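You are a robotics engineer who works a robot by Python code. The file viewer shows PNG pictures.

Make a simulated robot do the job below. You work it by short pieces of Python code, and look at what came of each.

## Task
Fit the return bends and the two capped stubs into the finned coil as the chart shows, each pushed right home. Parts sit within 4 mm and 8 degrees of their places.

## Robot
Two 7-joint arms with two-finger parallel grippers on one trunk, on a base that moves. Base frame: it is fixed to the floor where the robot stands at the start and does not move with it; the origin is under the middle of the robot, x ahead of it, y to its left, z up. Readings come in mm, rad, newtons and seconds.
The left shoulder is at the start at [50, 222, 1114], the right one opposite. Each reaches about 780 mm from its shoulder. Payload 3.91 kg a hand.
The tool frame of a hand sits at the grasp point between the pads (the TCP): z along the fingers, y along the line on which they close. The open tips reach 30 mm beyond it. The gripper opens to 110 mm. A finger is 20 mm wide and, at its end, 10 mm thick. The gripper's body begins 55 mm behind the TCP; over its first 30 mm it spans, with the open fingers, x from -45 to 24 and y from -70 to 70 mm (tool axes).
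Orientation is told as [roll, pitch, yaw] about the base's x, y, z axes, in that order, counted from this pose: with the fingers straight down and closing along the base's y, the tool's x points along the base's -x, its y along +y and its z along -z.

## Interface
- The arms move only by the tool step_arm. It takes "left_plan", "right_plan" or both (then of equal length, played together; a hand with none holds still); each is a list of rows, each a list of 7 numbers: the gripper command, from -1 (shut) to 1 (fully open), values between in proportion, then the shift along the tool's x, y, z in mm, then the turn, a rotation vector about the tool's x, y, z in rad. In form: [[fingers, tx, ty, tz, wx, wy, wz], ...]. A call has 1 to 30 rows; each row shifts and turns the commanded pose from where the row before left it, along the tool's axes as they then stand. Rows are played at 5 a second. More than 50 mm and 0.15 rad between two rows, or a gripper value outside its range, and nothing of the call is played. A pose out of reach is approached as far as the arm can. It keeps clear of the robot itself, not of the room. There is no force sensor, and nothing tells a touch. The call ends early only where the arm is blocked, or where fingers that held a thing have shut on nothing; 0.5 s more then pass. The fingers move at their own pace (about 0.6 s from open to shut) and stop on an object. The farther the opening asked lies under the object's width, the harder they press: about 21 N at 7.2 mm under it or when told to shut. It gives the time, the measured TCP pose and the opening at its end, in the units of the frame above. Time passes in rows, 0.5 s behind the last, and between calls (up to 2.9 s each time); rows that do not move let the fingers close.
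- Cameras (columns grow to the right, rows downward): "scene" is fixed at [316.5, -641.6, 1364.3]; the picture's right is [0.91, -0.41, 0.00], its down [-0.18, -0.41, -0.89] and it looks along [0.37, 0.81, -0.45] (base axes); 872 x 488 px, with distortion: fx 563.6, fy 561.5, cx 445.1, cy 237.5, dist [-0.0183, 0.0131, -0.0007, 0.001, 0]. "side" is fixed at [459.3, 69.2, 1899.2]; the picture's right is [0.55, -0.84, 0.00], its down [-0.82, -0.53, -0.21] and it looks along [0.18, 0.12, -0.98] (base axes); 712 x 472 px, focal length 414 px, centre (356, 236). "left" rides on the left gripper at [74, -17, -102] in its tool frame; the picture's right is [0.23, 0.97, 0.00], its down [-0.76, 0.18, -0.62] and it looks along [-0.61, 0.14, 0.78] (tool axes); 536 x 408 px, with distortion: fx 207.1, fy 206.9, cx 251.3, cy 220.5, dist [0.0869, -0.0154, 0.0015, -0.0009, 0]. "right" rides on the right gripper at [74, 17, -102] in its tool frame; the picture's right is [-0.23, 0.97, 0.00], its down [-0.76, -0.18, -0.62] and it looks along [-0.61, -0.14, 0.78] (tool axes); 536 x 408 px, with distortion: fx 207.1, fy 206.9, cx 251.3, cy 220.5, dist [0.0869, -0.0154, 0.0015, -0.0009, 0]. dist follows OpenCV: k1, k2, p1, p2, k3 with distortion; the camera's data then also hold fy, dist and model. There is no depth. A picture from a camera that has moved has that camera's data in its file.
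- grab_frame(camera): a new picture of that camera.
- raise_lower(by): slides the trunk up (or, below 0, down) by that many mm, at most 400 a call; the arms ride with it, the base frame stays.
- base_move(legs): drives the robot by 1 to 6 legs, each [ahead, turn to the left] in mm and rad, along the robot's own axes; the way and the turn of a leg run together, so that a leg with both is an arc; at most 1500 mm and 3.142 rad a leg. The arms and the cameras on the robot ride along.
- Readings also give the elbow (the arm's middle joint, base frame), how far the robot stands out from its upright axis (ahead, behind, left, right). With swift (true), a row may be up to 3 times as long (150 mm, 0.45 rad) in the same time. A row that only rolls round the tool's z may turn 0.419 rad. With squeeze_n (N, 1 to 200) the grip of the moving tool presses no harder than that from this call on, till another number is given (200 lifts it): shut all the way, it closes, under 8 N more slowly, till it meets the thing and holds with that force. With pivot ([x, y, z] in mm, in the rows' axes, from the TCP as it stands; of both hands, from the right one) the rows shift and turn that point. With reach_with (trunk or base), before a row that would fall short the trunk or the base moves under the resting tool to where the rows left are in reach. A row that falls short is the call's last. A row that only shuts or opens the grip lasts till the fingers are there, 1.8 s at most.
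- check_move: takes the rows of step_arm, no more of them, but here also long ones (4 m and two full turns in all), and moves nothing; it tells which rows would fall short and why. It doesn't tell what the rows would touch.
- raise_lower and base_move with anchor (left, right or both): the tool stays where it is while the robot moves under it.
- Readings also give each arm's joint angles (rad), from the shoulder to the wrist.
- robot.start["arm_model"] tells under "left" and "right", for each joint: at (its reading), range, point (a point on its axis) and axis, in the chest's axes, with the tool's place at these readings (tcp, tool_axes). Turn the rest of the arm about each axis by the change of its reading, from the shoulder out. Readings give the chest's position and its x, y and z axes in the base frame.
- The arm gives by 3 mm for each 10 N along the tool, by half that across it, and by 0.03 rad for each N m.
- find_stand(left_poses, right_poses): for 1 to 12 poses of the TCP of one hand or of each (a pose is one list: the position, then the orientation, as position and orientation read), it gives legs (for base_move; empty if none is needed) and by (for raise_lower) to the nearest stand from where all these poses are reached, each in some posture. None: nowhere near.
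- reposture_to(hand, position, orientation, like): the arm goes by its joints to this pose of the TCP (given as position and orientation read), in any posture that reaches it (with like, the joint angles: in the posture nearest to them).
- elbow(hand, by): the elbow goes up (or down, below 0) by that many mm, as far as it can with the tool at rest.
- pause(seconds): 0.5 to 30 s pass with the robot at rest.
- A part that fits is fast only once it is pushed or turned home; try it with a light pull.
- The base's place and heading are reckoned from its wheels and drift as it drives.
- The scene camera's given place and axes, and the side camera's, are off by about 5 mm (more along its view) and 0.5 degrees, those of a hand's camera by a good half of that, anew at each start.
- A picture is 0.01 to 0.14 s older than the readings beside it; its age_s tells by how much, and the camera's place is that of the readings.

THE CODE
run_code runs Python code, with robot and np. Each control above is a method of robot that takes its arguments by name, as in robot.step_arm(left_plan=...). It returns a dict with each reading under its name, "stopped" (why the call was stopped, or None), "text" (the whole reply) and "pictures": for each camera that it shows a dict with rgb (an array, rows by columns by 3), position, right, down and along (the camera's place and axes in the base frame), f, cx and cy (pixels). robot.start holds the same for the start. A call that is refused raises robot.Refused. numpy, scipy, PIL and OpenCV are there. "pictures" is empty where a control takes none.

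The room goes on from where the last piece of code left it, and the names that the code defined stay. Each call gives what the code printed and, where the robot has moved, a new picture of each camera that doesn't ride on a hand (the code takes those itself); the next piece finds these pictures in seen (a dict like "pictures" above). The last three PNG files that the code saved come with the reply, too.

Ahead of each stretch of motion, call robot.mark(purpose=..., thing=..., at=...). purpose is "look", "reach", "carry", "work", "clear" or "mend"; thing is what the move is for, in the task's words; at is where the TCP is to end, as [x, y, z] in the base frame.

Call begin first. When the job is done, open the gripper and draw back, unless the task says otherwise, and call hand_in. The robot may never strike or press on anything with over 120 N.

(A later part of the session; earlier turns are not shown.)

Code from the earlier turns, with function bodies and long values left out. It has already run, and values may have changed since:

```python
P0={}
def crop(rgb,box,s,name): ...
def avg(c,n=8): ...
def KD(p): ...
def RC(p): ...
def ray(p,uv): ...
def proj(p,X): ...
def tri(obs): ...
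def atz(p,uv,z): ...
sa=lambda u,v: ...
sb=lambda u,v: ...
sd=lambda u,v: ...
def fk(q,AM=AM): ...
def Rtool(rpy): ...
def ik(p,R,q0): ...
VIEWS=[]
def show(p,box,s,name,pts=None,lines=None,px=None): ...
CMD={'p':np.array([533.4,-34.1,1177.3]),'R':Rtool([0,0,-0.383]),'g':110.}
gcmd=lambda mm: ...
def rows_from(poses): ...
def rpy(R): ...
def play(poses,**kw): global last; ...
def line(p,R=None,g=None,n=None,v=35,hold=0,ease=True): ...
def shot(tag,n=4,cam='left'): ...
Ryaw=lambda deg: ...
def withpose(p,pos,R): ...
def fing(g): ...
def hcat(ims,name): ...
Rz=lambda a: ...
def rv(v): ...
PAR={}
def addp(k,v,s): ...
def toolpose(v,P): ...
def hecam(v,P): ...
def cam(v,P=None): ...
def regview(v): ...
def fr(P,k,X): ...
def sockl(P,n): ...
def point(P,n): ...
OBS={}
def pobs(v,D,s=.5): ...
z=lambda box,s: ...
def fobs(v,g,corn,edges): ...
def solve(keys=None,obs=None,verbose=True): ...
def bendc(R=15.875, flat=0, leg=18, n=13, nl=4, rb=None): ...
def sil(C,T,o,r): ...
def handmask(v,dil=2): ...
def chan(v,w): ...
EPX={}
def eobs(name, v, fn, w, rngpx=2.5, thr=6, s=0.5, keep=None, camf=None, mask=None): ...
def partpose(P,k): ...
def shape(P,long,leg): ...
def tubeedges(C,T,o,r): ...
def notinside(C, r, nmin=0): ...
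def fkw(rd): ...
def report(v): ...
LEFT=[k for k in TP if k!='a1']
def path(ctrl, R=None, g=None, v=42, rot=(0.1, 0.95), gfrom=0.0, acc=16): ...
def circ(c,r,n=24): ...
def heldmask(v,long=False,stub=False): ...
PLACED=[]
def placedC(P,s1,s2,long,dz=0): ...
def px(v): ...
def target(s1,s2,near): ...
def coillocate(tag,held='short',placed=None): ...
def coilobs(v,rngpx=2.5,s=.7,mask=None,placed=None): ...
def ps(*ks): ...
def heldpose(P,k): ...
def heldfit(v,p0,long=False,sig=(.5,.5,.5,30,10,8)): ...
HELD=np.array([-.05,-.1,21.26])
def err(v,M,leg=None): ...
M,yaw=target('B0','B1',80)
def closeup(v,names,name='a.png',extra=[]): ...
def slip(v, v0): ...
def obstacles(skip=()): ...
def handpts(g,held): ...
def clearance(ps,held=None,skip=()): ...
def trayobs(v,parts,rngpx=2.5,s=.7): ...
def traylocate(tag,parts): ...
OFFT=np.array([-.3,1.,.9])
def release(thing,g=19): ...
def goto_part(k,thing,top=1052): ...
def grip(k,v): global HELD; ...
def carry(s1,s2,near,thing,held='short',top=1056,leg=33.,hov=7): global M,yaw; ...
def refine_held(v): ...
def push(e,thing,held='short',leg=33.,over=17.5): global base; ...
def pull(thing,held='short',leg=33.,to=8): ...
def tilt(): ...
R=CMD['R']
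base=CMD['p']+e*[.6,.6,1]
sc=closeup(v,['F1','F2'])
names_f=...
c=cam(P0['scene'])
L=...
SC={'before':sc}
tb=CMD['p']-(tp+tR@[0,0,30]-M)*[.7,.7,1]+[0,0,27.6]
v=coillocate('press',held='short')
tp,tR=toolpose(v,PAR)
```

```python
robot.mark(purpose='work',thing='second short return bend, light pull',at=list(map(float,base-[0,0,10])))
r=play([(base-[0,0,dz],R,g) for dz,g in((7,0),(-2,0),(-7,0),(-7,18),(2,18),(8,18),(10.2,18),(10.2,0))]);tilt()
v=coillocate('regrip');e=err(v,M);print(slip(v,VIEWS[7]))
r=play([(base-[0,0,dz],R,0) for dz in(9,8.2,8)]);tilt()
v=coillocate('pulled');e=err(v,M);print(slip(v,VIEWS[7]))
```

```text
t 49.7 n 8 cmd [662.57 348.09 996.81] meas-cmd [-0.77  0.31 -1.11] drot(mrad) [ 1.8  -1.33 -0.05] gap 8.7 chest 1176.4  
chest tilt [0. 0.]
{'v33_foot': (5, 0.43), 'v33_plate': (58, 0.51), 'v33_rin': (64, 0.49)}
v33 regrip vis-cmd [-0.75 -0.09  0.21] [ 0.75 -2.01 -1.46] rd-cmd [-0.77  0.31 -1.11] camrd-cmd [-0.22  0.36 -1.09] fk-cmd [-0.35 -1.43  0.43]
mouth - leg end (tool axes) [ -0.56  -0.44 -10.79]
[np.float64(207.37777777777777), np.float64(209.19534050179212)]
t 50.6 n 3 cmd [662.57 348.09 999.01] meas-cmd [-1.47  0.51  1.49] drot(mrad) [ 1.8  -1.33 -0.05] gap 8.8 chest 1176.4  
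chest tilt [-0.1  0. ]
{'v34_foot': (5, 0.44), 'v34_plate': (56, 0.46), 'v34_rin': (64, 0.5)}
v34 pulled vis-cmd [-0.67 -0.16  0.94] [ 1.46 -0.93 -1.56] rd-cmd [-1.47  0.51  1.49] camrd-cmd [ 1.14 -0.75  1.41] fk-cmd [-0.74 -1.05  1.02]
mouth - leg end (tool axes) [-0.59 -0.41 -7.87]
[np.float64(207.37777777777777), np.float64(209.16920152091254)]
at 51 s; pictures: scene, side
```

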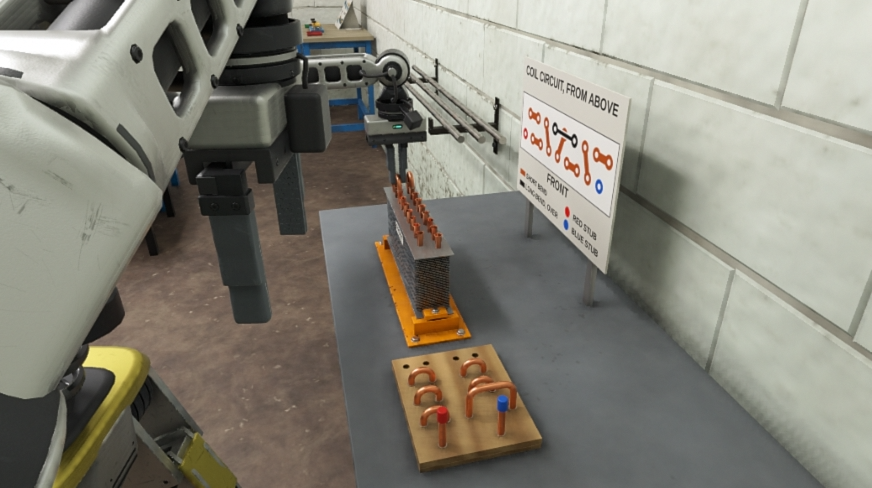

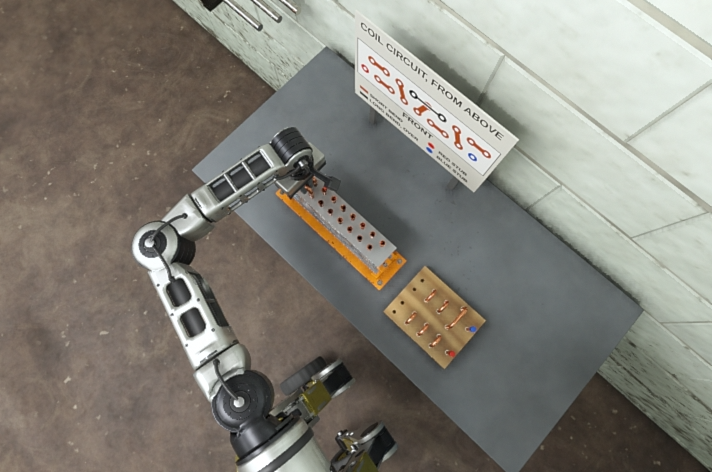

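```python
HELD=HELD+[-.65,-.2,-.65]
robot.mark(purpose='mend',thing='second short return bend',at=list(map(float,base+[0,0,2])))
play([(base+[0,0,dz],R,0) for dz in(-2,8,18,20,13,5,2,1.5)]);tilt()
v=coillocate('lifted');e=err(v,M);print(slip(v,VIEWS[7]))
assert np.linalg.norm(e[:2])<1.8
def push(e,thing,held='short',leg=33.,over=18):
    global base
    base=CMD['p']+e*[.8,.8,1];R=CMD['R'];h=-e[2]
    robot.mark(purpose='work',thing=thing,at=list(map(float,base-[0,0,10])))
    r=play([(base-[0,0,dz],R,0) for dz in([-h*.6,-h*.2] if h>3 else [])+[.5,3.5,7,11,15,over,over]]);assert not r['stopped'];tilt()
    v=coillocate('pushed',held);return v,err(v,M,leg)
def pull(e,thing,held='short',leg=33.,by=.55):
    to=e[2]-.1-by
    robot.mark(purpose='work',thing=thing+', light pull',at=list(map(float,base-[0,0,10])))
    r=play([(base-[0,0,dz],CMD['R'],0) for dz in(to+4.5,to+1.8,to+.6,to)]);assert not r['stopped'];tilt()
    v=coillocate('pulled',held);return v,err(v,M,leg)
v,e=push(e,'second short return bend');print(slip(v,VIEWS[7]))
if e[2]>9.3:
    v,e=pull(e,'second short return bend');print(slip(v,VIEWS[7]))
sc=closeup(v,['F1','F2'])
```

```text
t 52.5 n 8 cmd [ 662.57  348.09 1008.51] meas-cmd [ 0.13 -0.29 -1.01] drot(mrad) [ 1.46 -3.3  -0.05] gap 8.8 chest 1176.4  
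chest tilt [0. 0.]
{'v35_foot': (5, 0.39), 'v35_plate': (60, 0.45), 'v35_rin': (64, 0.4)}
v35 lifted vis-cmd [-0.5  -0.13  0.56] [ 0.82 -1.34 -1.91] rd-cmd [ 0.13 -0.29 -1.01] camrd-cmd [1.12 1.12 1.28] fk-cmd [-0.41 -0.88  0.62]
mouth - leg end (tool axes) [ 0.11 -0.    1.91]
[np.float64(207.37777777777777), np.float64(208.71505376344086)]
t 54.1 n 7 cmd [662.55 348.   988.6 ] meas-cmd [1.25 0.1  8.2 ] drot(mrad) [ 0.77 -7.24 -0.06] gap 8.8 chest 1176.4  
chest tilt [-1.4 -1. ]
{'v36_foot': (5, 0.4), 'v36_plate': (57, 0.49), 'v36_rin': (64, 0.43)}
v36 pushed vis-cmd [0.11 0.13 8.23] [-0.73 -6.65 -1.45] rd-cmd [1.25 0.1  8.2 ] camrd-cmd [1.29 1.97 7.68] fk-cmd [-0.91  0.31  7.73]
mouth - leg end (tool axes) [  0.34   0.78 -10.34]
[np.float64(207.37777777777777), np.float64(209.30851063829786)]
t 55.0 n 4 cmd [662.55 348.   996.92] meas-cmd [-0.45 -0.4  -0.02] drot(mrad) [ 2.14  0.64 -2.05] gap 8.8 chest 1175.9  
chest tilt [0. 0.]
{'v37_foot': (5, 0.4), 'v37_plate': (57, 0.44), 'v37_rin': (64, 0.42)}
v37 pulled vis-cmd [0.26 0.18 0.63] [ 0.76 -0.39 -1.59] rd-cmd [-0.45 -0.4  -0.02] camrd-cmd [2.01 1.26 0.92] fk-cmd [ 0.56 -0.33  0.14]
mouth - leg end (tool axes) [ 0.44  0.64 -9.62]
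[np.float64(207.37777777777777), np.float64(209.29400749063672)]
at 55 s; pictures: scene, side, a.png
```

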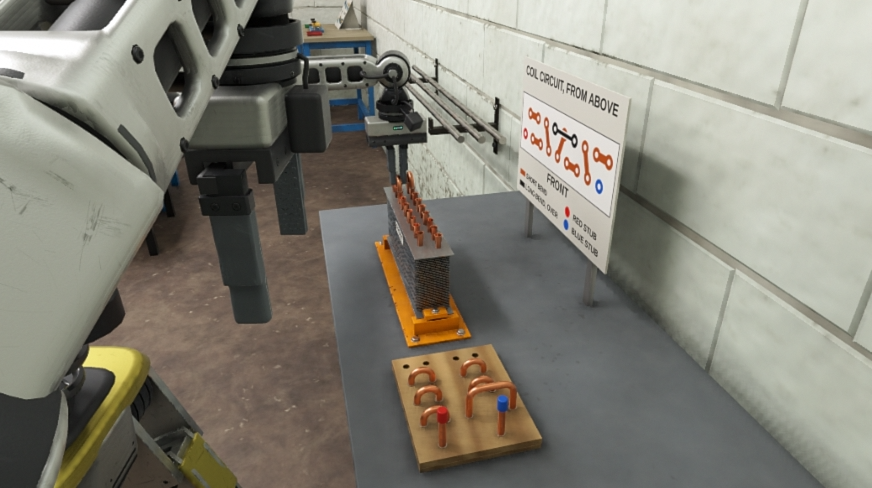

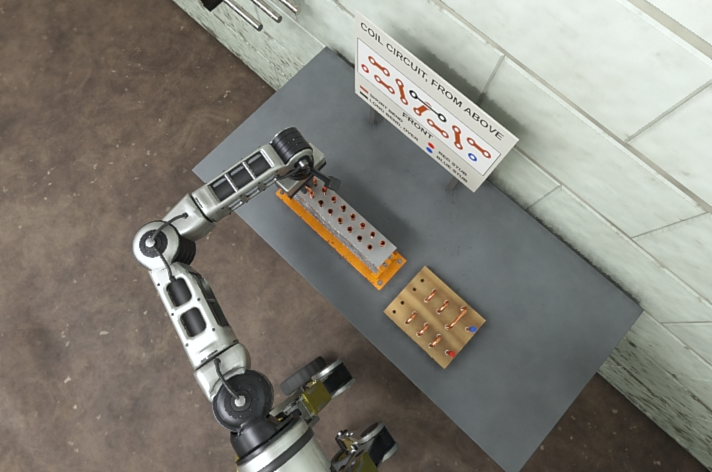

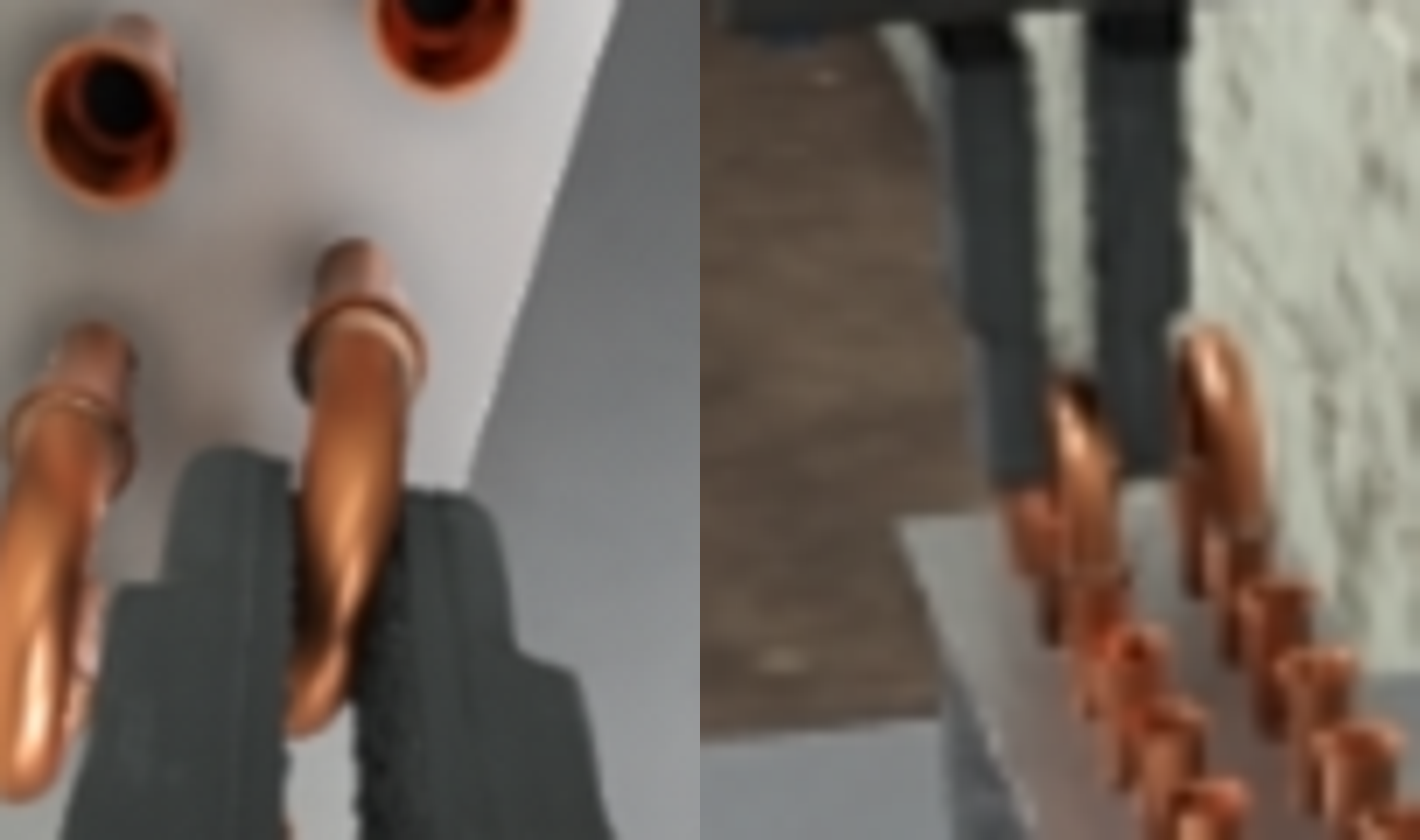

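```python
robot.mark(purpose='work',thing='second short return bend',at=list(map(float,base-[0,0,10])))
play([(base-[0,0,dz],R,0) for dz in(13,17,18)])
def release(thing,depth,g=18):
    robot.mark(purpose='clear',thing=thing,at=list(map(float,base-[0,0,depth])))
    R=CMD['R'];ps=[(base-[0,0,depth+4],R,0),(base-[0,0,depth+1.2],R,0)] if (base-CMD['p'])[2]>depth+3 else []
    r=play(ps+[(base-[0,0,depth+.8],R,g)]);assert not r['stopped']
release('second short return bend',10.2)
PLACED.append(('F1','F2',False))
v=coillocate('released',held=None);closeup(v,['F1','F2'],'b.png')
def seatfit(vs,qs):
    for q in qs:
        k='seat';addp(k,np.zeros(3),[4,100,30]);nm=[]
        def cl(P,q=q):
            C,T=placedC(P,*q);a,b=point(P,q[0]),point(P,q[1]);m=(a+b)/2;u=(b-a)/np.linalg.norm(b-a);sel=C[:,2]>m[2]+4
            Q=rv((u*P[k][1]+np.cross([0,0,1],u)*P[k][2])/1000);o=m-[0,0,5];return (C[sel]-o)@Q.T+o+[0,0,P[k][0]],T[sel]@Q.T
        for it in range(2):
            nm=[]
            for i,w in enumerate(vs):
                if eobs('S%d'%i,w,lambda P,o:tubeedges(*cl(P),o,P['tube'][0]),[1,-1.05,0],2,thr=8,s=.7,keep=notinside(cl(PAR)[0],PAR['tube'][0])): nm.append('S%d'%i)
            print(q,end=' ') if it else None
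            solve([k],nm,verbose=it==1)
        for o in nm: OBS.pop(o)
        PAR.pop(k)
seatfit([VIEWS[i] for i in(11,14,20,30,37)],PLACED[:1]);seatfit([v,VIEWS[30]],PLACED[1:2])
_path=path
def path(*a,**k):
    ps=_path(*a,**k);return ps
def goto_part(k,thing,top=1045):
    pp,pR=partpose(PAR,k);goal=pp+[0,0,21.3]-OFFT;c=CMD['p']
    ps=path([[c[0],c[1],top-2],[c[0]*.75+goal[0]*.25,c[1]*.75+goal[1]*.25,top],[goal[0],goal[1]+5,top-10],goal+[0,0,60],goal],Ryaw(-9.85),g=24,rot=(.1,.78),gfrom=.3)
    ps=ps[:-1]+[((ps[-2][0]+3*ps[-1][0])/4,)+ps[-1][1:],ps[-1]]
    cl=clearance(ps,skip=(k,PLACED[-1][0]));assert cl.min()>1.5
    robot.mark(purpose='reach',thing=thing,at=list(map(float,goal)))
    r=play(ps);assert not r['stopped']
    v=traylocate('at '+k,LEFT)
    solve([v['id'],'p'+k],[o for o in OBS if o.startswith(v['id']+'_') or o.endswith('_'+k)],verbose=False)
    tp,tR=toolpose(v,PAR);pp,pR=partpose(PAR,k);print('part in tool',tR.T@(pp-tp),PAR['p'+k]);return v
OFFT=np.array([0,.9,0.])
v=goto_part('b2','third short return bend')
show(v,(0,0,400,260),3,'a.png',px=px(v))
```

```text
t 55.9 n 3 cmd [662.55 348.   988.6 ] meas-cmd [ 0.35 -0.2   7.  ] drot(mrad) [ 0.6  -8.22 -0.06] gap 8.8 chest 1176.1  
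t 56.7 n 3 cmd [662.55 348.   995.6 ] meas-cmd [-1.15  0.6   0.2 ] drot(mrad) [3.3  1.46 0.95] gap 17.8 chest 1176.3  
{'v38_foot': (5, 0.43), 'v38_plate': (62, 0.46), 'v38_rin': (71, 0.68)}
v38 released vis-cmd [-0.61  0.5   0.41] [2.98 1.74 0.01] rd-cmd [-1.15  0.6   0.2 ] camrd-cmd [0.32 2.33 1.78] fk-cmd [-0.91 -0.35  0.04]
('B0', 'B1', False) seat [ 0.22 -9.46 -8.62] +- [ 0.39  2.45 21.75]
{'S0': (22, 0.79), 'S1': (20, 0.64), 'S2': (19, 0.54), 'S3': (27, 0.56), 'S4': (18, 0.62)}
('F1', 'F2', False) seat [-0.78 -2.32 -2.88] +- [ 1.35  8.33 28.04]
{'S0': (21, 0.76), 'S1': (13, 0.85)}
clear [  4   7  31  60  60  59  58  57  57  58  72  89 104 111  81  47  20  15  15  15]
t 61.0 n 20 cmd [633.64 -47.76 841.78] meas-cmd [-1.24  1.66  1.32] drot(mrad) [-0.68 -3.94 -0.09] gap 24.0 chest 1177.4  
{'v39_a2': (22, 0.5), 'v39_a3': (14, 0.38), 'v39_a4': (7, 0.31), 'v39_b2': (30, 0.63), 'v39_b3': (33, 0.36), 'v39_L': (57, 0.31), 'v39_tray': (37, 0.19), 'v39_hole': (31, 0.13)}
v39 at b2 vis-cmd [-0.19  0.79  1.07] [-0.3  -2.76  0.77] rd-cmd [-1.24  1.66  1.32] camrd-cmd [0.88 1.65 2.21] fk-cmd [-0.18 -0.64  2.54]
part in tool [ 0.03 -0.17 22.32] [-0.02 -0.15  0.03  8.38  0.   -1.08]
at 61 s; pictures: scene, side, b.png, a.png
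```

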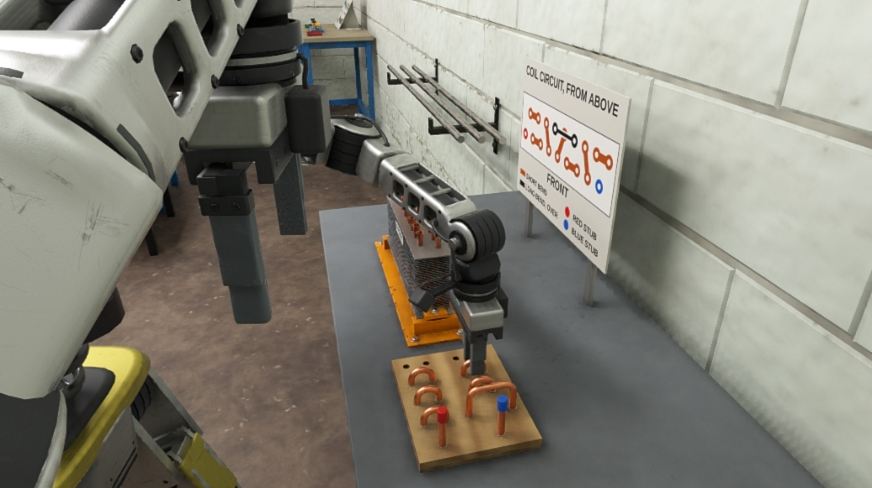

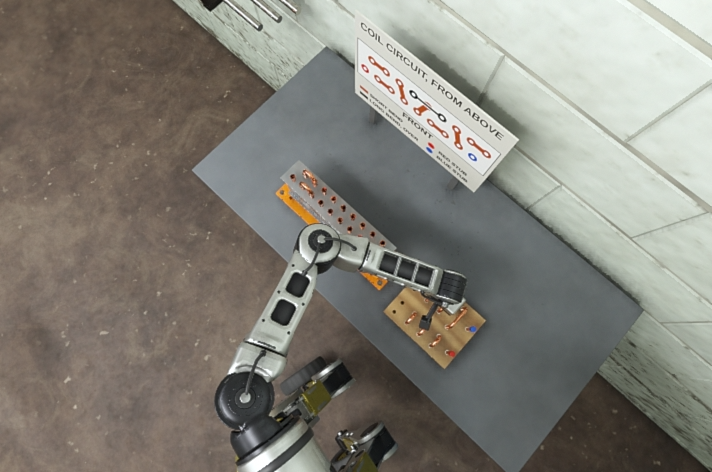

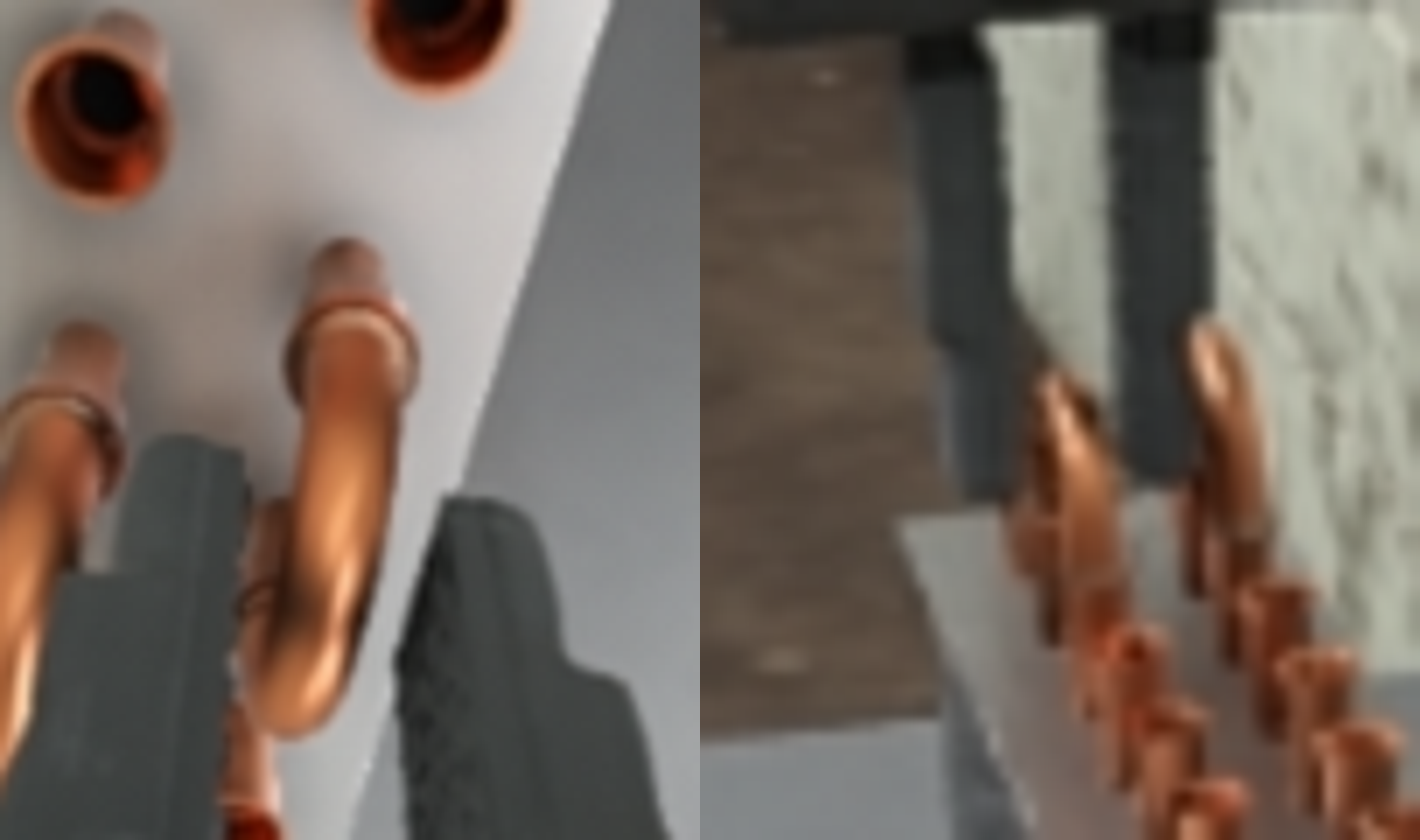

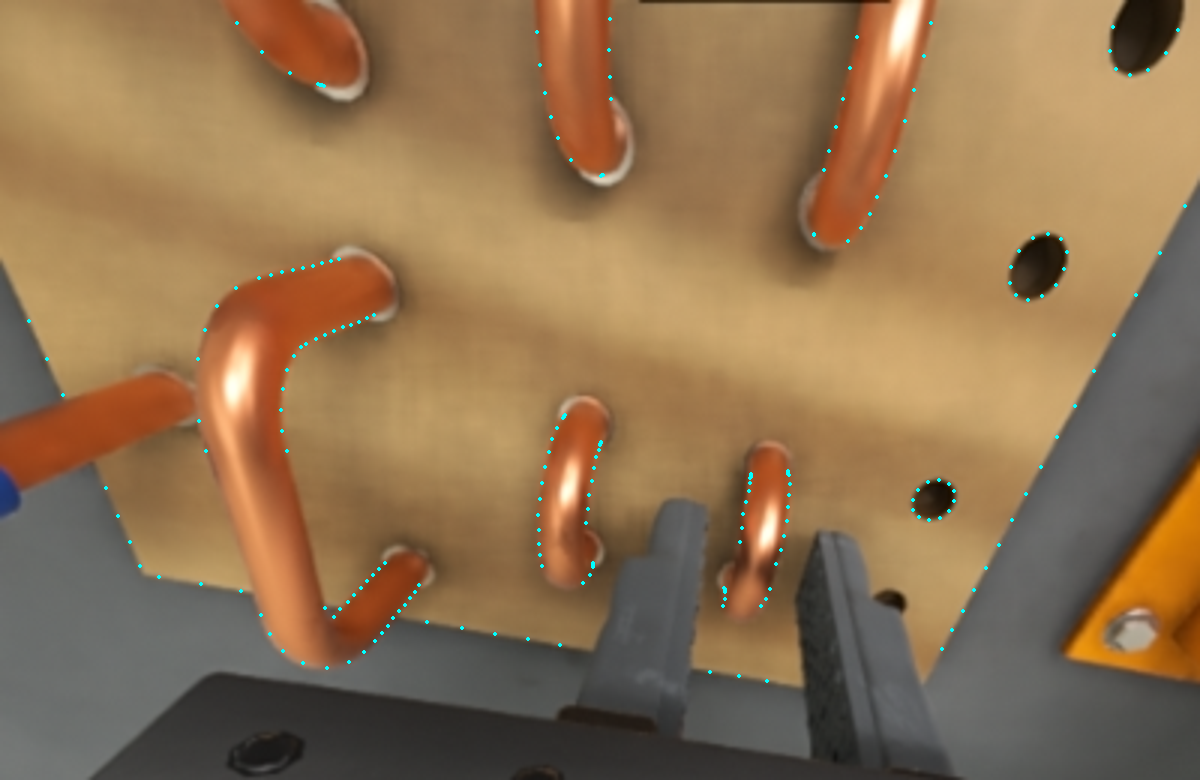

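```python
OFFC=np.array([0,-.3,.8])
vg=grip('b2',v)
v,e=carry('F3','B2',20,'third short return bend',top=1050,hov=5);refine_held(v);e=err(v,M)
sc=closeup(v,['F3','B2']);show(cam(v),(60,0,400,260),4,'b.png',px=px(v))
```

```text
t 61.5 n 2 cmd [633.59 -47.92 840.75] meas-cmd [0.51 0.52 0.95] drot(mrad) [ 1.29 -4.28 -0.08] gap 8.8 chest 1177.4  
v40 grip b2 vis-cmd [0.67 0.9  2.03] [ 0.7  -2.84  1.14] rd-cmd [0.51 0.52 0.95] camrd-cmd [1.61 1.31 4.1 ] fk-cmd [0.97 0.15 3.32]
held [ 0.8  -0.32 22.28]
clear [ 22  25  44  70 105 117  91  69  47  41  40  40  39  32  19  16  15]
t 65.1 n 17 cmd [ 670.06  308.02 1013.23] meas-cmd [0.44 1.98 1.27] drot(mrad) [-2.48 -1.97 -3.87] gap 8.9 chest 1176.4  
{'v41_foot': (36, 0.6), 'v41_plate': (81, 0.47), 'v41_rin': (126, 0.52)}
v41 hover F3 vis-cmd [-0.02  2.    1.88] [-4.83 -3.93 -3.21] rd-cmd [0.44 1.98 1.27] camrd-cmd [0.55 2.18 2.34] fk-cmd [0.36 1.96 2.15]
mouth - leg end (tool axes) [ 0.89 -1.81  6.09]
held x: tray 0.7970246341665975 picture 0.7624032420130015
mouth - leg end (tool axes) [ 0.91 -1.81  6.09]
at 65 s; pictures: scene, side, a.png, b.png
```

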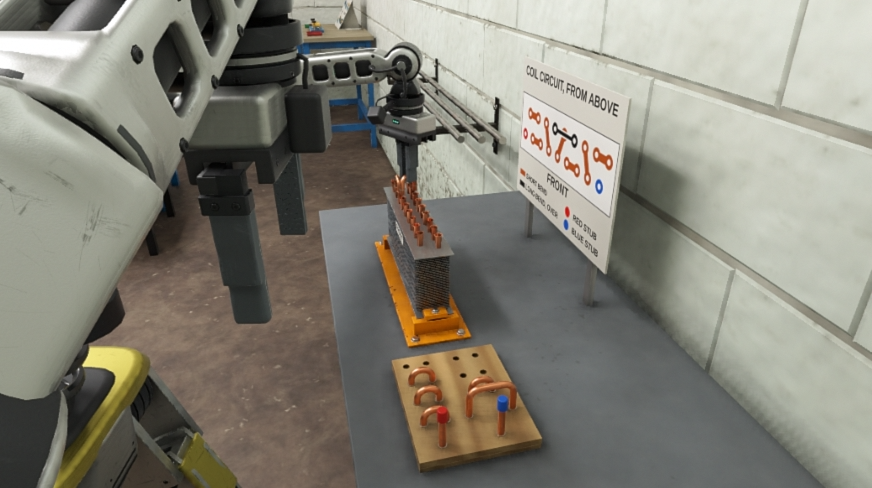

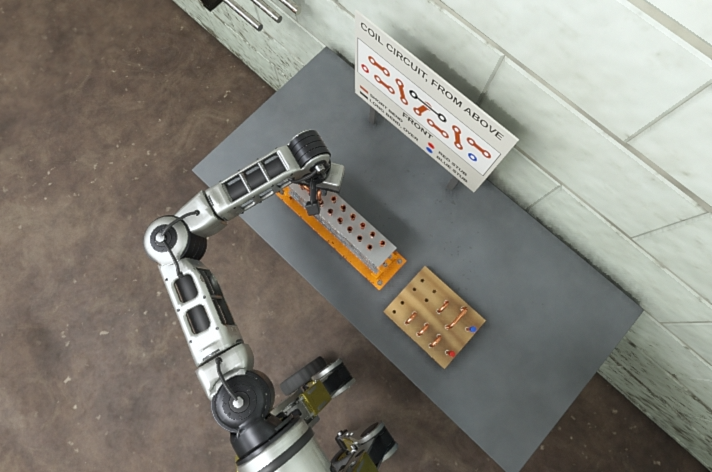

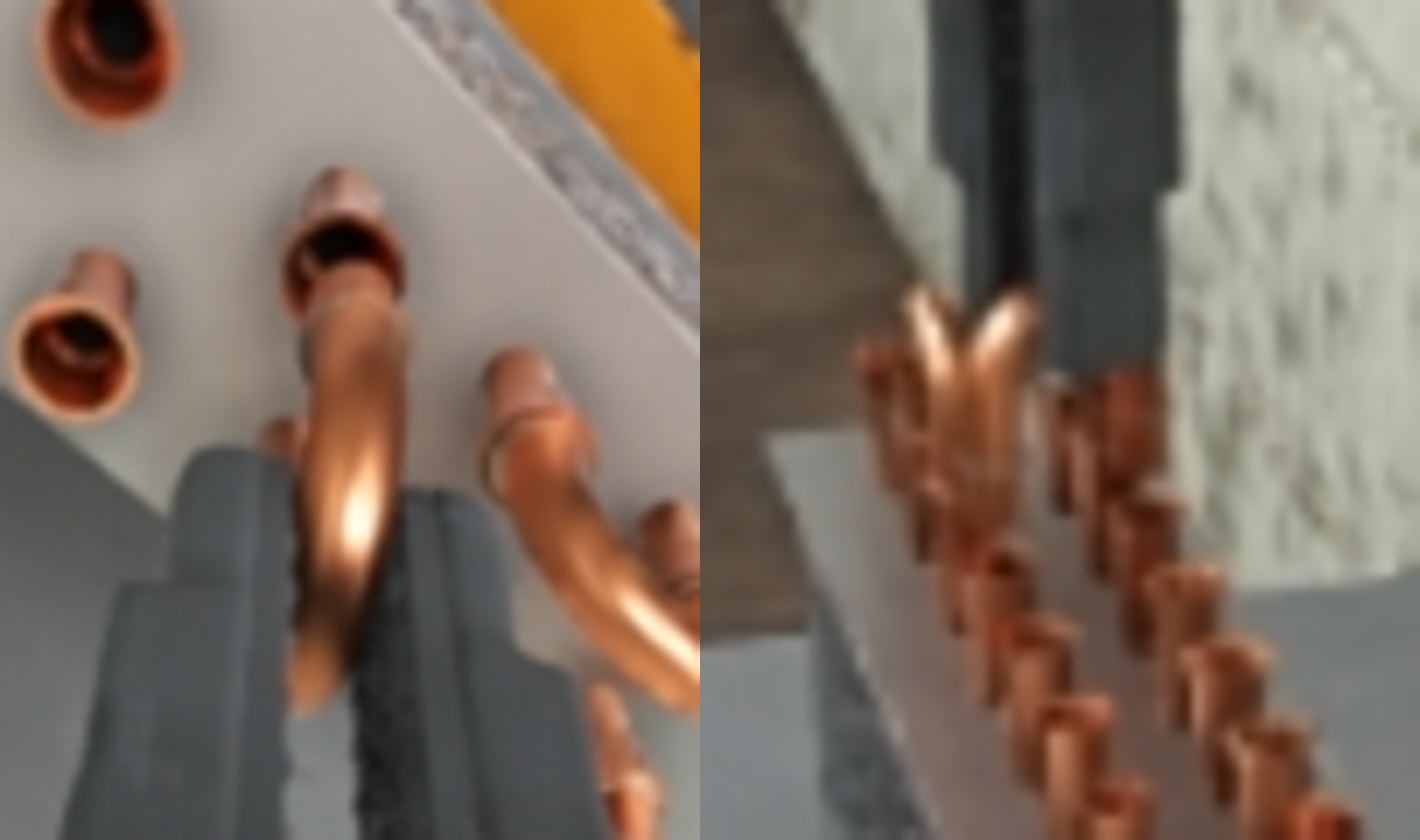

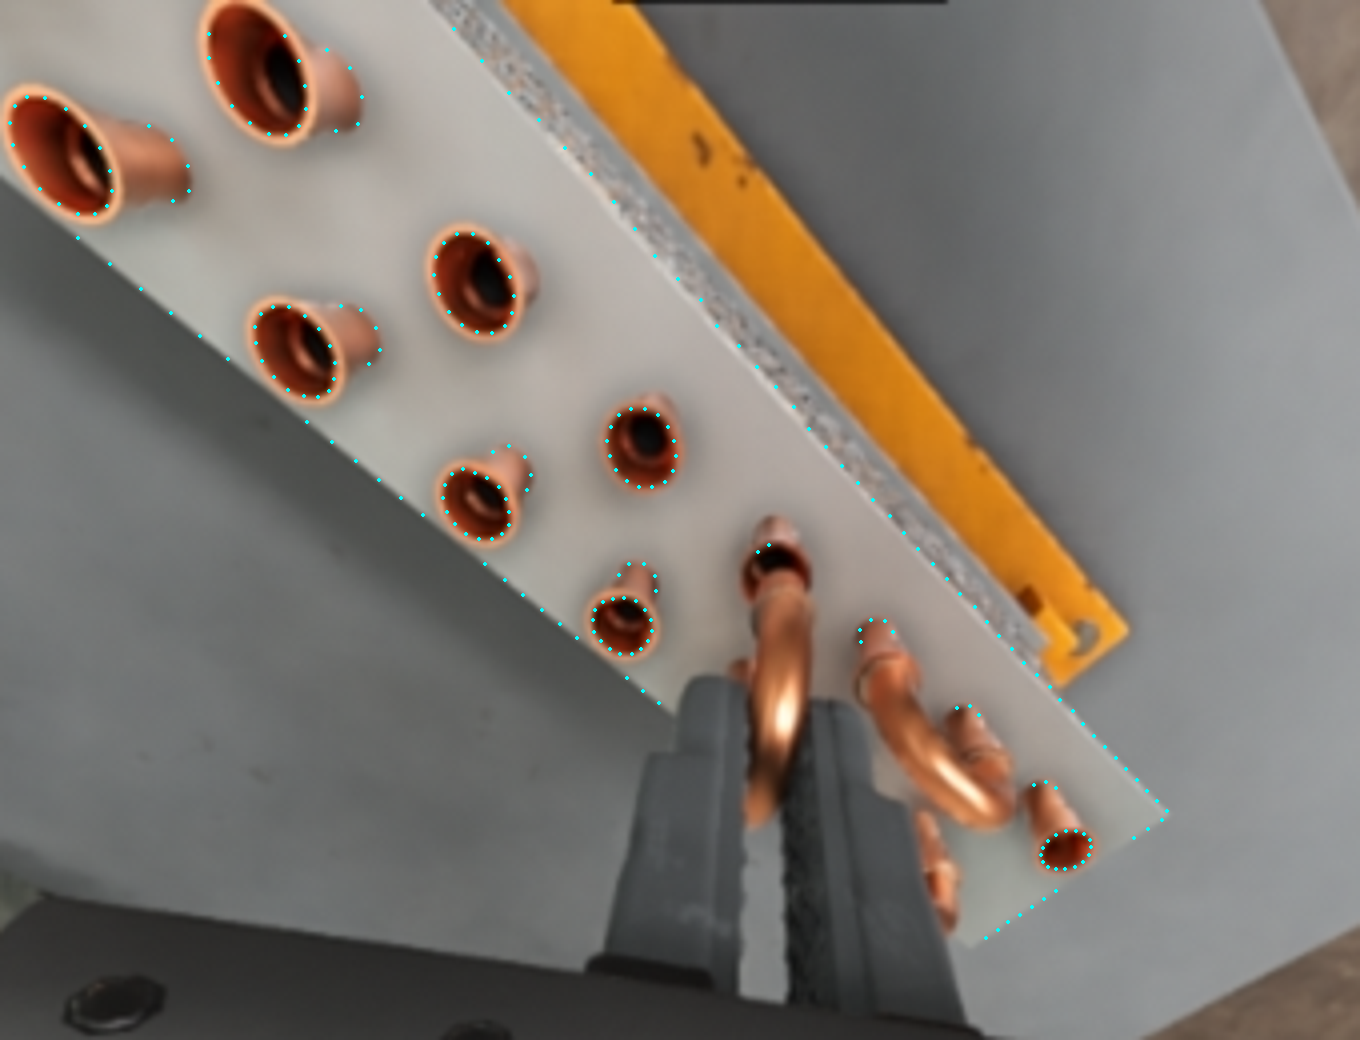

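```python
def tomouth(v,e,held='short',leg=33.,h=1.5):
    if np.linalg.norm(e[:2])<.9: return v,e
    goal=CMD['p']+e*[.85,.85,1]+[0,0,h];R=CMD['R']
    r=play([(goal-[0,0,(e[2]+h)*.35],R,0),(goal,R,0)]);assert not r['stopped']
    v=coillocate('mouth',held);return v,err(v,M,leg)
v,e=tomouth(v,e);assert np.linalg.norm(e[:2])<1.6
v,e=push(e,'third short return bend');print(slip(v,VIEWS[7]));dep=e[2]
if e[2]>9.3:
    v,e=pull(e,'third short return bend',by=1.2);print(slip(v,VIEWS[7]))
sc=closeup(v,['F3','B2'])
```

```text
t 65.8 n 2 cmd [ 669.88  306.28 1008.65] meas-cmd [-1.48  0.62 -1.05] drot(mrad) [-1.28  0.6  -3.86] gap 8.9 chest 1176.4  
{'v42_foot': (36, 0.65), 'v42_plate': (76, 0.69), 'v42_rin': (128, 0.73)}
v42 mouth vis-cmd [-1.38  0.41  0.22] [-3.97 -2.34 -2.72] rd-cmd [-1.48  0.62 -1.05] camrd-cmd [0.25 0.99 0.67] fk-cmd [-1.13  0.68  0.88]
mouth - leg end (tool axes) [-1.76  0.68 -0.16]
Traceback (most recent call last):
  File "code38", line 7, in <module>
    v,e=tomouth(v,e);assert np.linalg.norm(e[:2])<1.6
                            ^^^^^^^^^^^^^^^^^^^^^^^^^
AssertionError
at 66 s; pictures: scene, side
```

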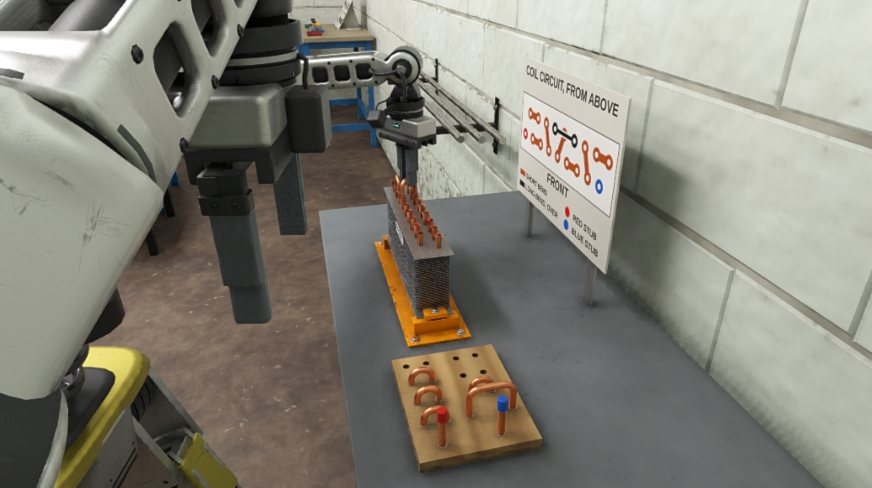

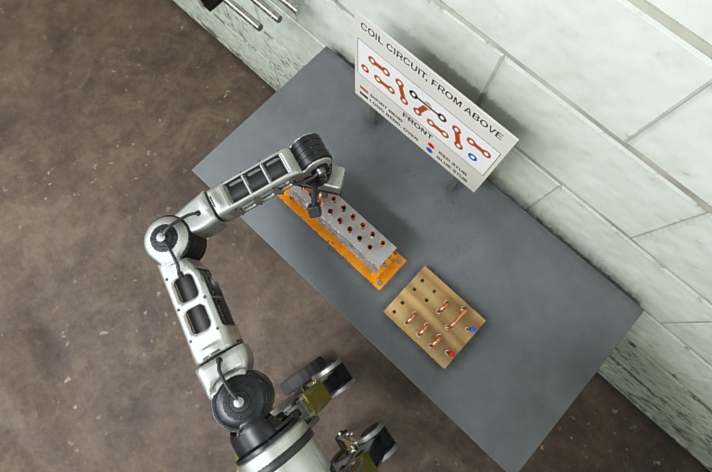

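```python
OFFM=np.array([-.1,.4,.8])
def enter(v,e,thing,held='short',leg=33.,depth=4.5):
    global base
    off=toolpose(v,PAR)[0]-CMD['p'];base=CMD['p']+e+(off-OFFM)*.55;R=CMD['R'];h=(CMD['p']-base)[2]
    robot.mark(purpose='work',thing=thing,at=list(map(float,base-[0,0,10])))
    r=play([(base-[0,0,dz],R,0) for dz in([-h*.6,-.8] if h>2.5 else [-max(h,.5)])+[1.5,3.5,depth]]);assert not r['stopped'];tilt()
    v=coillocate('entered',held);return v,err(v,M,leg)
def push(e,thing,held='short',leg=33.,over=17.5):
    R=CMD['R']
    r=play([(base-[0,0,dz],R,0) for dz in[7.5,11.5,15.5,over,over]]);assert not r['stopped'];tilt()
    v=coillocate('pushed',held);return v,err(v,M,leg)
v,e=enter(v,e,'third short return bend');print(slip(v,VIEWS[41]));closeup(v,['F3','B2'],'b.png')
assert e[2]>2.8 and np.linalg.norm(e[:2])<1.3
v,e=push(e,'third short return bend');print(slip(v,VIEWS[41]));dep=e[2]
if e[2]>9.3:
    v,e=pull(e,'third short return bend',by=1.5);print(slip(v,VIEWS[41]))
sc=closeup(v,['F3','B2'])
```

```text
t 66.9 n 4 cmd [ 670.59  307.53 1003.99] meas-cmd [-0.79  0.17 -0.09] drot(mrad) [-1.28  0.6  -3.86] gap 8.9 chest 1176.4  
chest tilt [0.  0.2]
{'v43_foot': (36, 0.74), 'v43_plate': (76, 0.7), 'v43_rin': (125, 0.56)}
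v43 entered vis-cmd [-0.97  0.37  0.58] [-3.92 -2.   -1.95] rd-cmd [-0.79  0.17 -0.09] camrd-cmd [1.22 0.5  0.25] fk-cmd [-0.67 -0.06  0.94]
mouth - leg end (tool axes) [-0.3  -0.09 -4.45]
[np.float64(205.69434628975264), np.float64(206.1833976833977)]
t 68.0 n 5 cmd [670.59 307.53 990.99] meas-cmd [ 0.41 -0.23  8.01] drot(mrad) [-2.98 -6.41 -3.88] gap 8.9 chest 1175.8  
chest tilt [-1.8 -0.8]
{'v44_foot': (37, 0.69), 'v44_plate': (74, 0.75), 'v44_rin': (124, 0.47)}
v44 pushed vis-cmd [-0.93 -0.13  8.19] [-5.86 -5.84 -2.76] rd-cmd [ 0.41 -0.23  8.01] camrd-cmd [ 0.41 -1.7   7.4 ] fk-cmd [-0.1  -1.03  7.75]
mouth - leg end (tool axes) [-0.31  0.51 -9.85]
[np.float64(205.69434628975264), np.float64(206.2593984962406)]
t 69.0 n 4 cmd [ 670.59  307.53 1000.24] meas-cmd [-0.29 -0.53  0.16] drot(mrad) [-3.41 -2.31 -1.87] gap 8.9 chest 1175.1  
chest tilt [0. 0.]
{'v45_foot': (37, 0.68), 'v45_plate': (76, 0.63), 'v45_rin': (124, 0.49)}
v45 pulled vis-cmd [-0.7  -0.05  0.18] [-4.38 -2.83 -2.26] rd-cmd [-0.29 -0.53  0.16] camrd-cmd [-0.36  0.25  1.25] fk-cmd [-0.4   0.06 -0.55]
mouth - leg end (tool axes) [-0.17  0.41 -8.61]
[np.float64(205.69434628975264), np.float64(206.31052631578947)]
at 69 s; pictures: scene, side, b.png, a.png
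```

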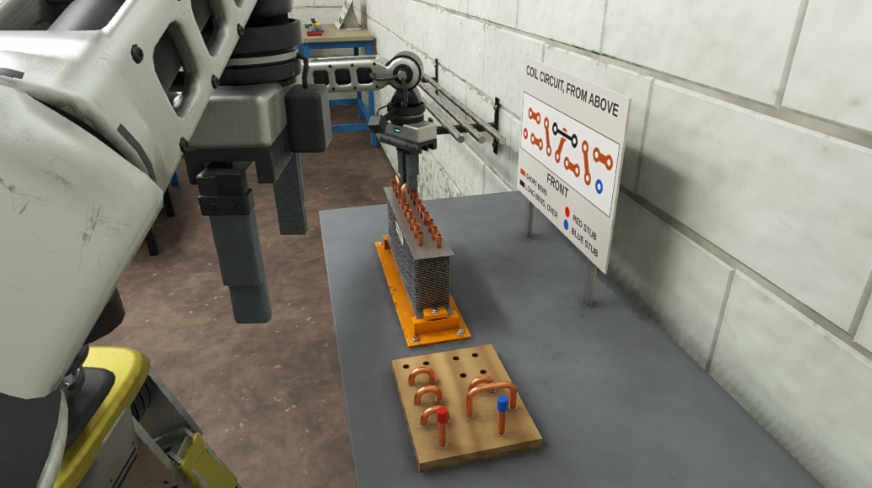

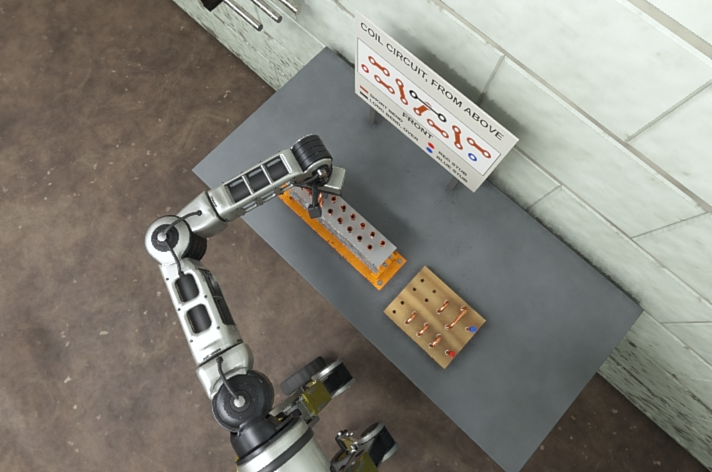

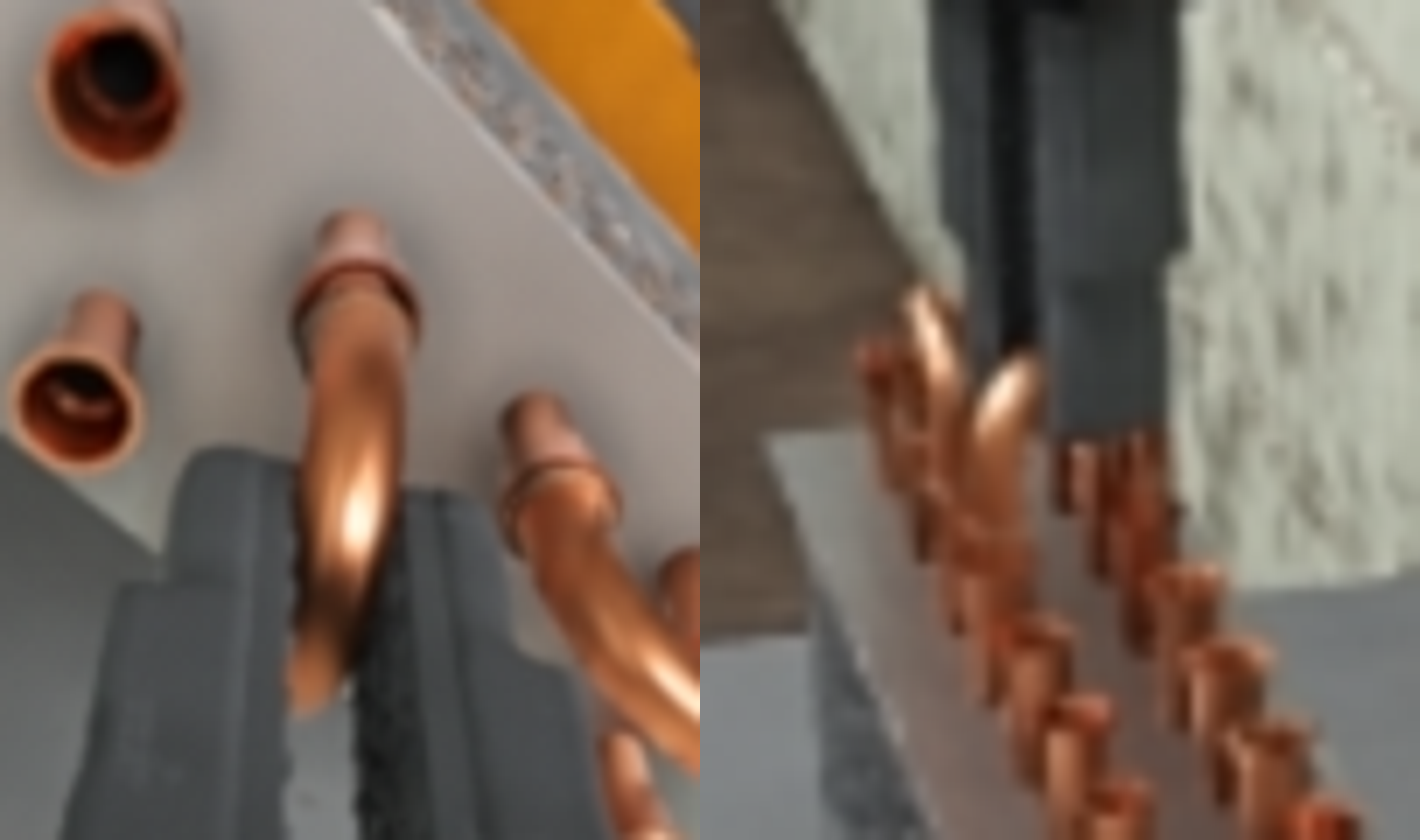

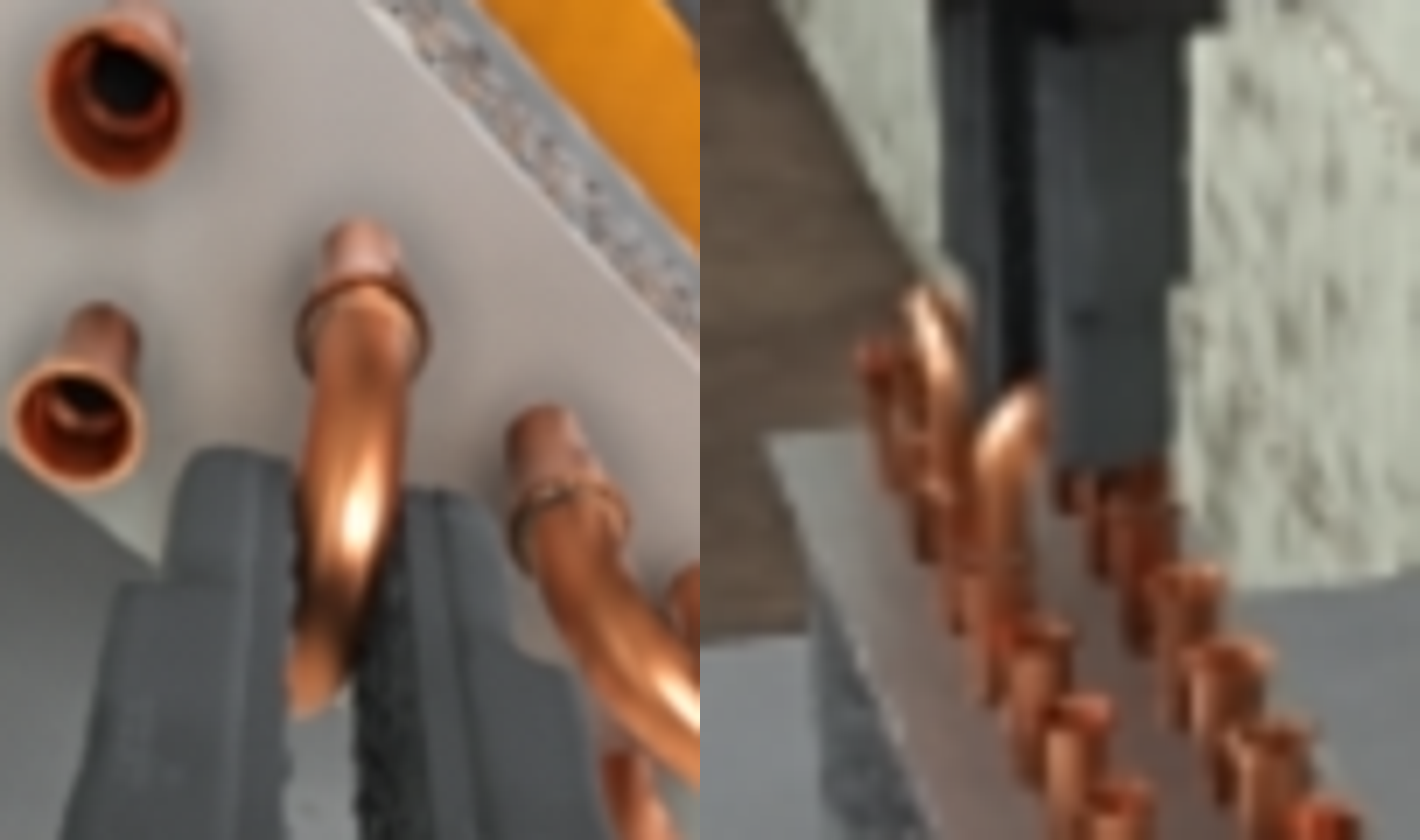

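```python
R=CMD['R'];TH='third short return bend'
robot.mark(purpose='work',thing=TH,at=list(map(float,base-[0,0,10])))
play([(base+[0,0,dz],R,0) for dz in(-3,6,12,8,3,0,-3,-4.5)]);tilt()
v=coillocate('entered');e=err(v,M);print(slip(v,VIEWS[43]))
assert e[2]>2.8 and np.linalg.norm(e[:2])<1.3
v,e=push(e,TH);print(slip(v,VIEWS[43]));dep=e[2]
robot.mark(purpose='work',thing=TH+', light pull',at=list(map(float,base-[0,0,7])))
play([(base-[0,0,dep+dz],R,0) for dz in(4,1.5)]);tilt()
play([(base-[0,0,dep+dz],R,0) for dz in(1.5,1,-1,-3)],squeeze_n=1);tilt()
v=coillocate('softpull');e=err(v,M);print(slip(v,VIEWS[43]))
sc=closeup(v,['F3','B2'])
```

```text
t 70.9 n 8 cmd [ 670.59  307.53 1003.99] meas-cmd [-0.39  0.07  0.21] drot(mrad) [-4.1  -0.44 -1.86] gap 8.9 chest 1175.2  
chest tilt [-0.1 -0.1]
{'v46_foot': (36, 0.69), 'v46_plate': (78, 0.64), 'v46_rin': (124, 0.53)}
v46 entered vis-cmd [-0.63  0.24  0.49] [-6.26 -1.28 -2.4 ] rd-cmd [-0.39  0.07  0.21] camrd-cmd [1.15 0.45 0.81] fk-cmd [-0.3   0.54  0.11]
mouth - leg end (tool axes) [-0.1   0.24 -4.55]
[np.float64(206.1833976833977), np.float64(206.28169014084506)]
t 72.0 n 5 cmd [670.59 307.53 990.99] meas-cmd [-1.09 -0.23  8.11] drot(mrad) [-1.1  -5.73 -2.87] gap 8.9 chest 1175.3  
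chest tilt [-1.8 -0.8]
{'v47_foot': (36, 0.67), 'v47_plate': (74, 0.75), 'v47_rin': (124, 0.48)}
v47 pushed vis-cmd [-0.71 -0.42  8.13] [-3.84 -7.16 -0.92] rd-cmd [-1.09 -0.23  8.11] camrd-cmd [ 1.21 -0.2   8.56] fk-cmd [-0.55  0.65  6.98]
mouth - leg end (tool axes) [-0.11  0.78 -9.91]
[np.float64(206.1833976833977), np.float64(206.3273381294964)]
t 72.7 n 2 cmd [670.59 307.53 997.08] meas-cmd [-0.89 -0.03  2.12] drot(mrad) [-5.64 -2.06 -3.86] gap 8.9 chest 1175.8  
chest tilt [-0.5 -0.3]
t 73.9 n 4 cmd [ 670.59  307.53 1001.58] meas-cmd [ 1.01  0.27 -0.98] drot(mrad) [-6.32 -0.18 -3.86] gap 9.5 chest 1176.0  
chest tilt [0. 0.]
{'v48_foot': (37, 0.68), 'v48_plate': (75, 0.51), 'v48_rin': (124, 0.5)}
v48 softpull vis-cmd [ 0.14  0.84 -0.23] [-7.74 -1.6  -3.03] rd-cmd [ 1.01  0.27 -0.98] camrd-cmd [ 1.26  1.45 -1.2 ] fk-cmd [0.71 0.31 0.23]
mouth - leg end (tool axes) [ 0.82 -0.01 -7.67]
[np.float64(206.1833976833977), np.float64(205.52980132450332)]
at 74 s; pictures: scene, side, a.png
```

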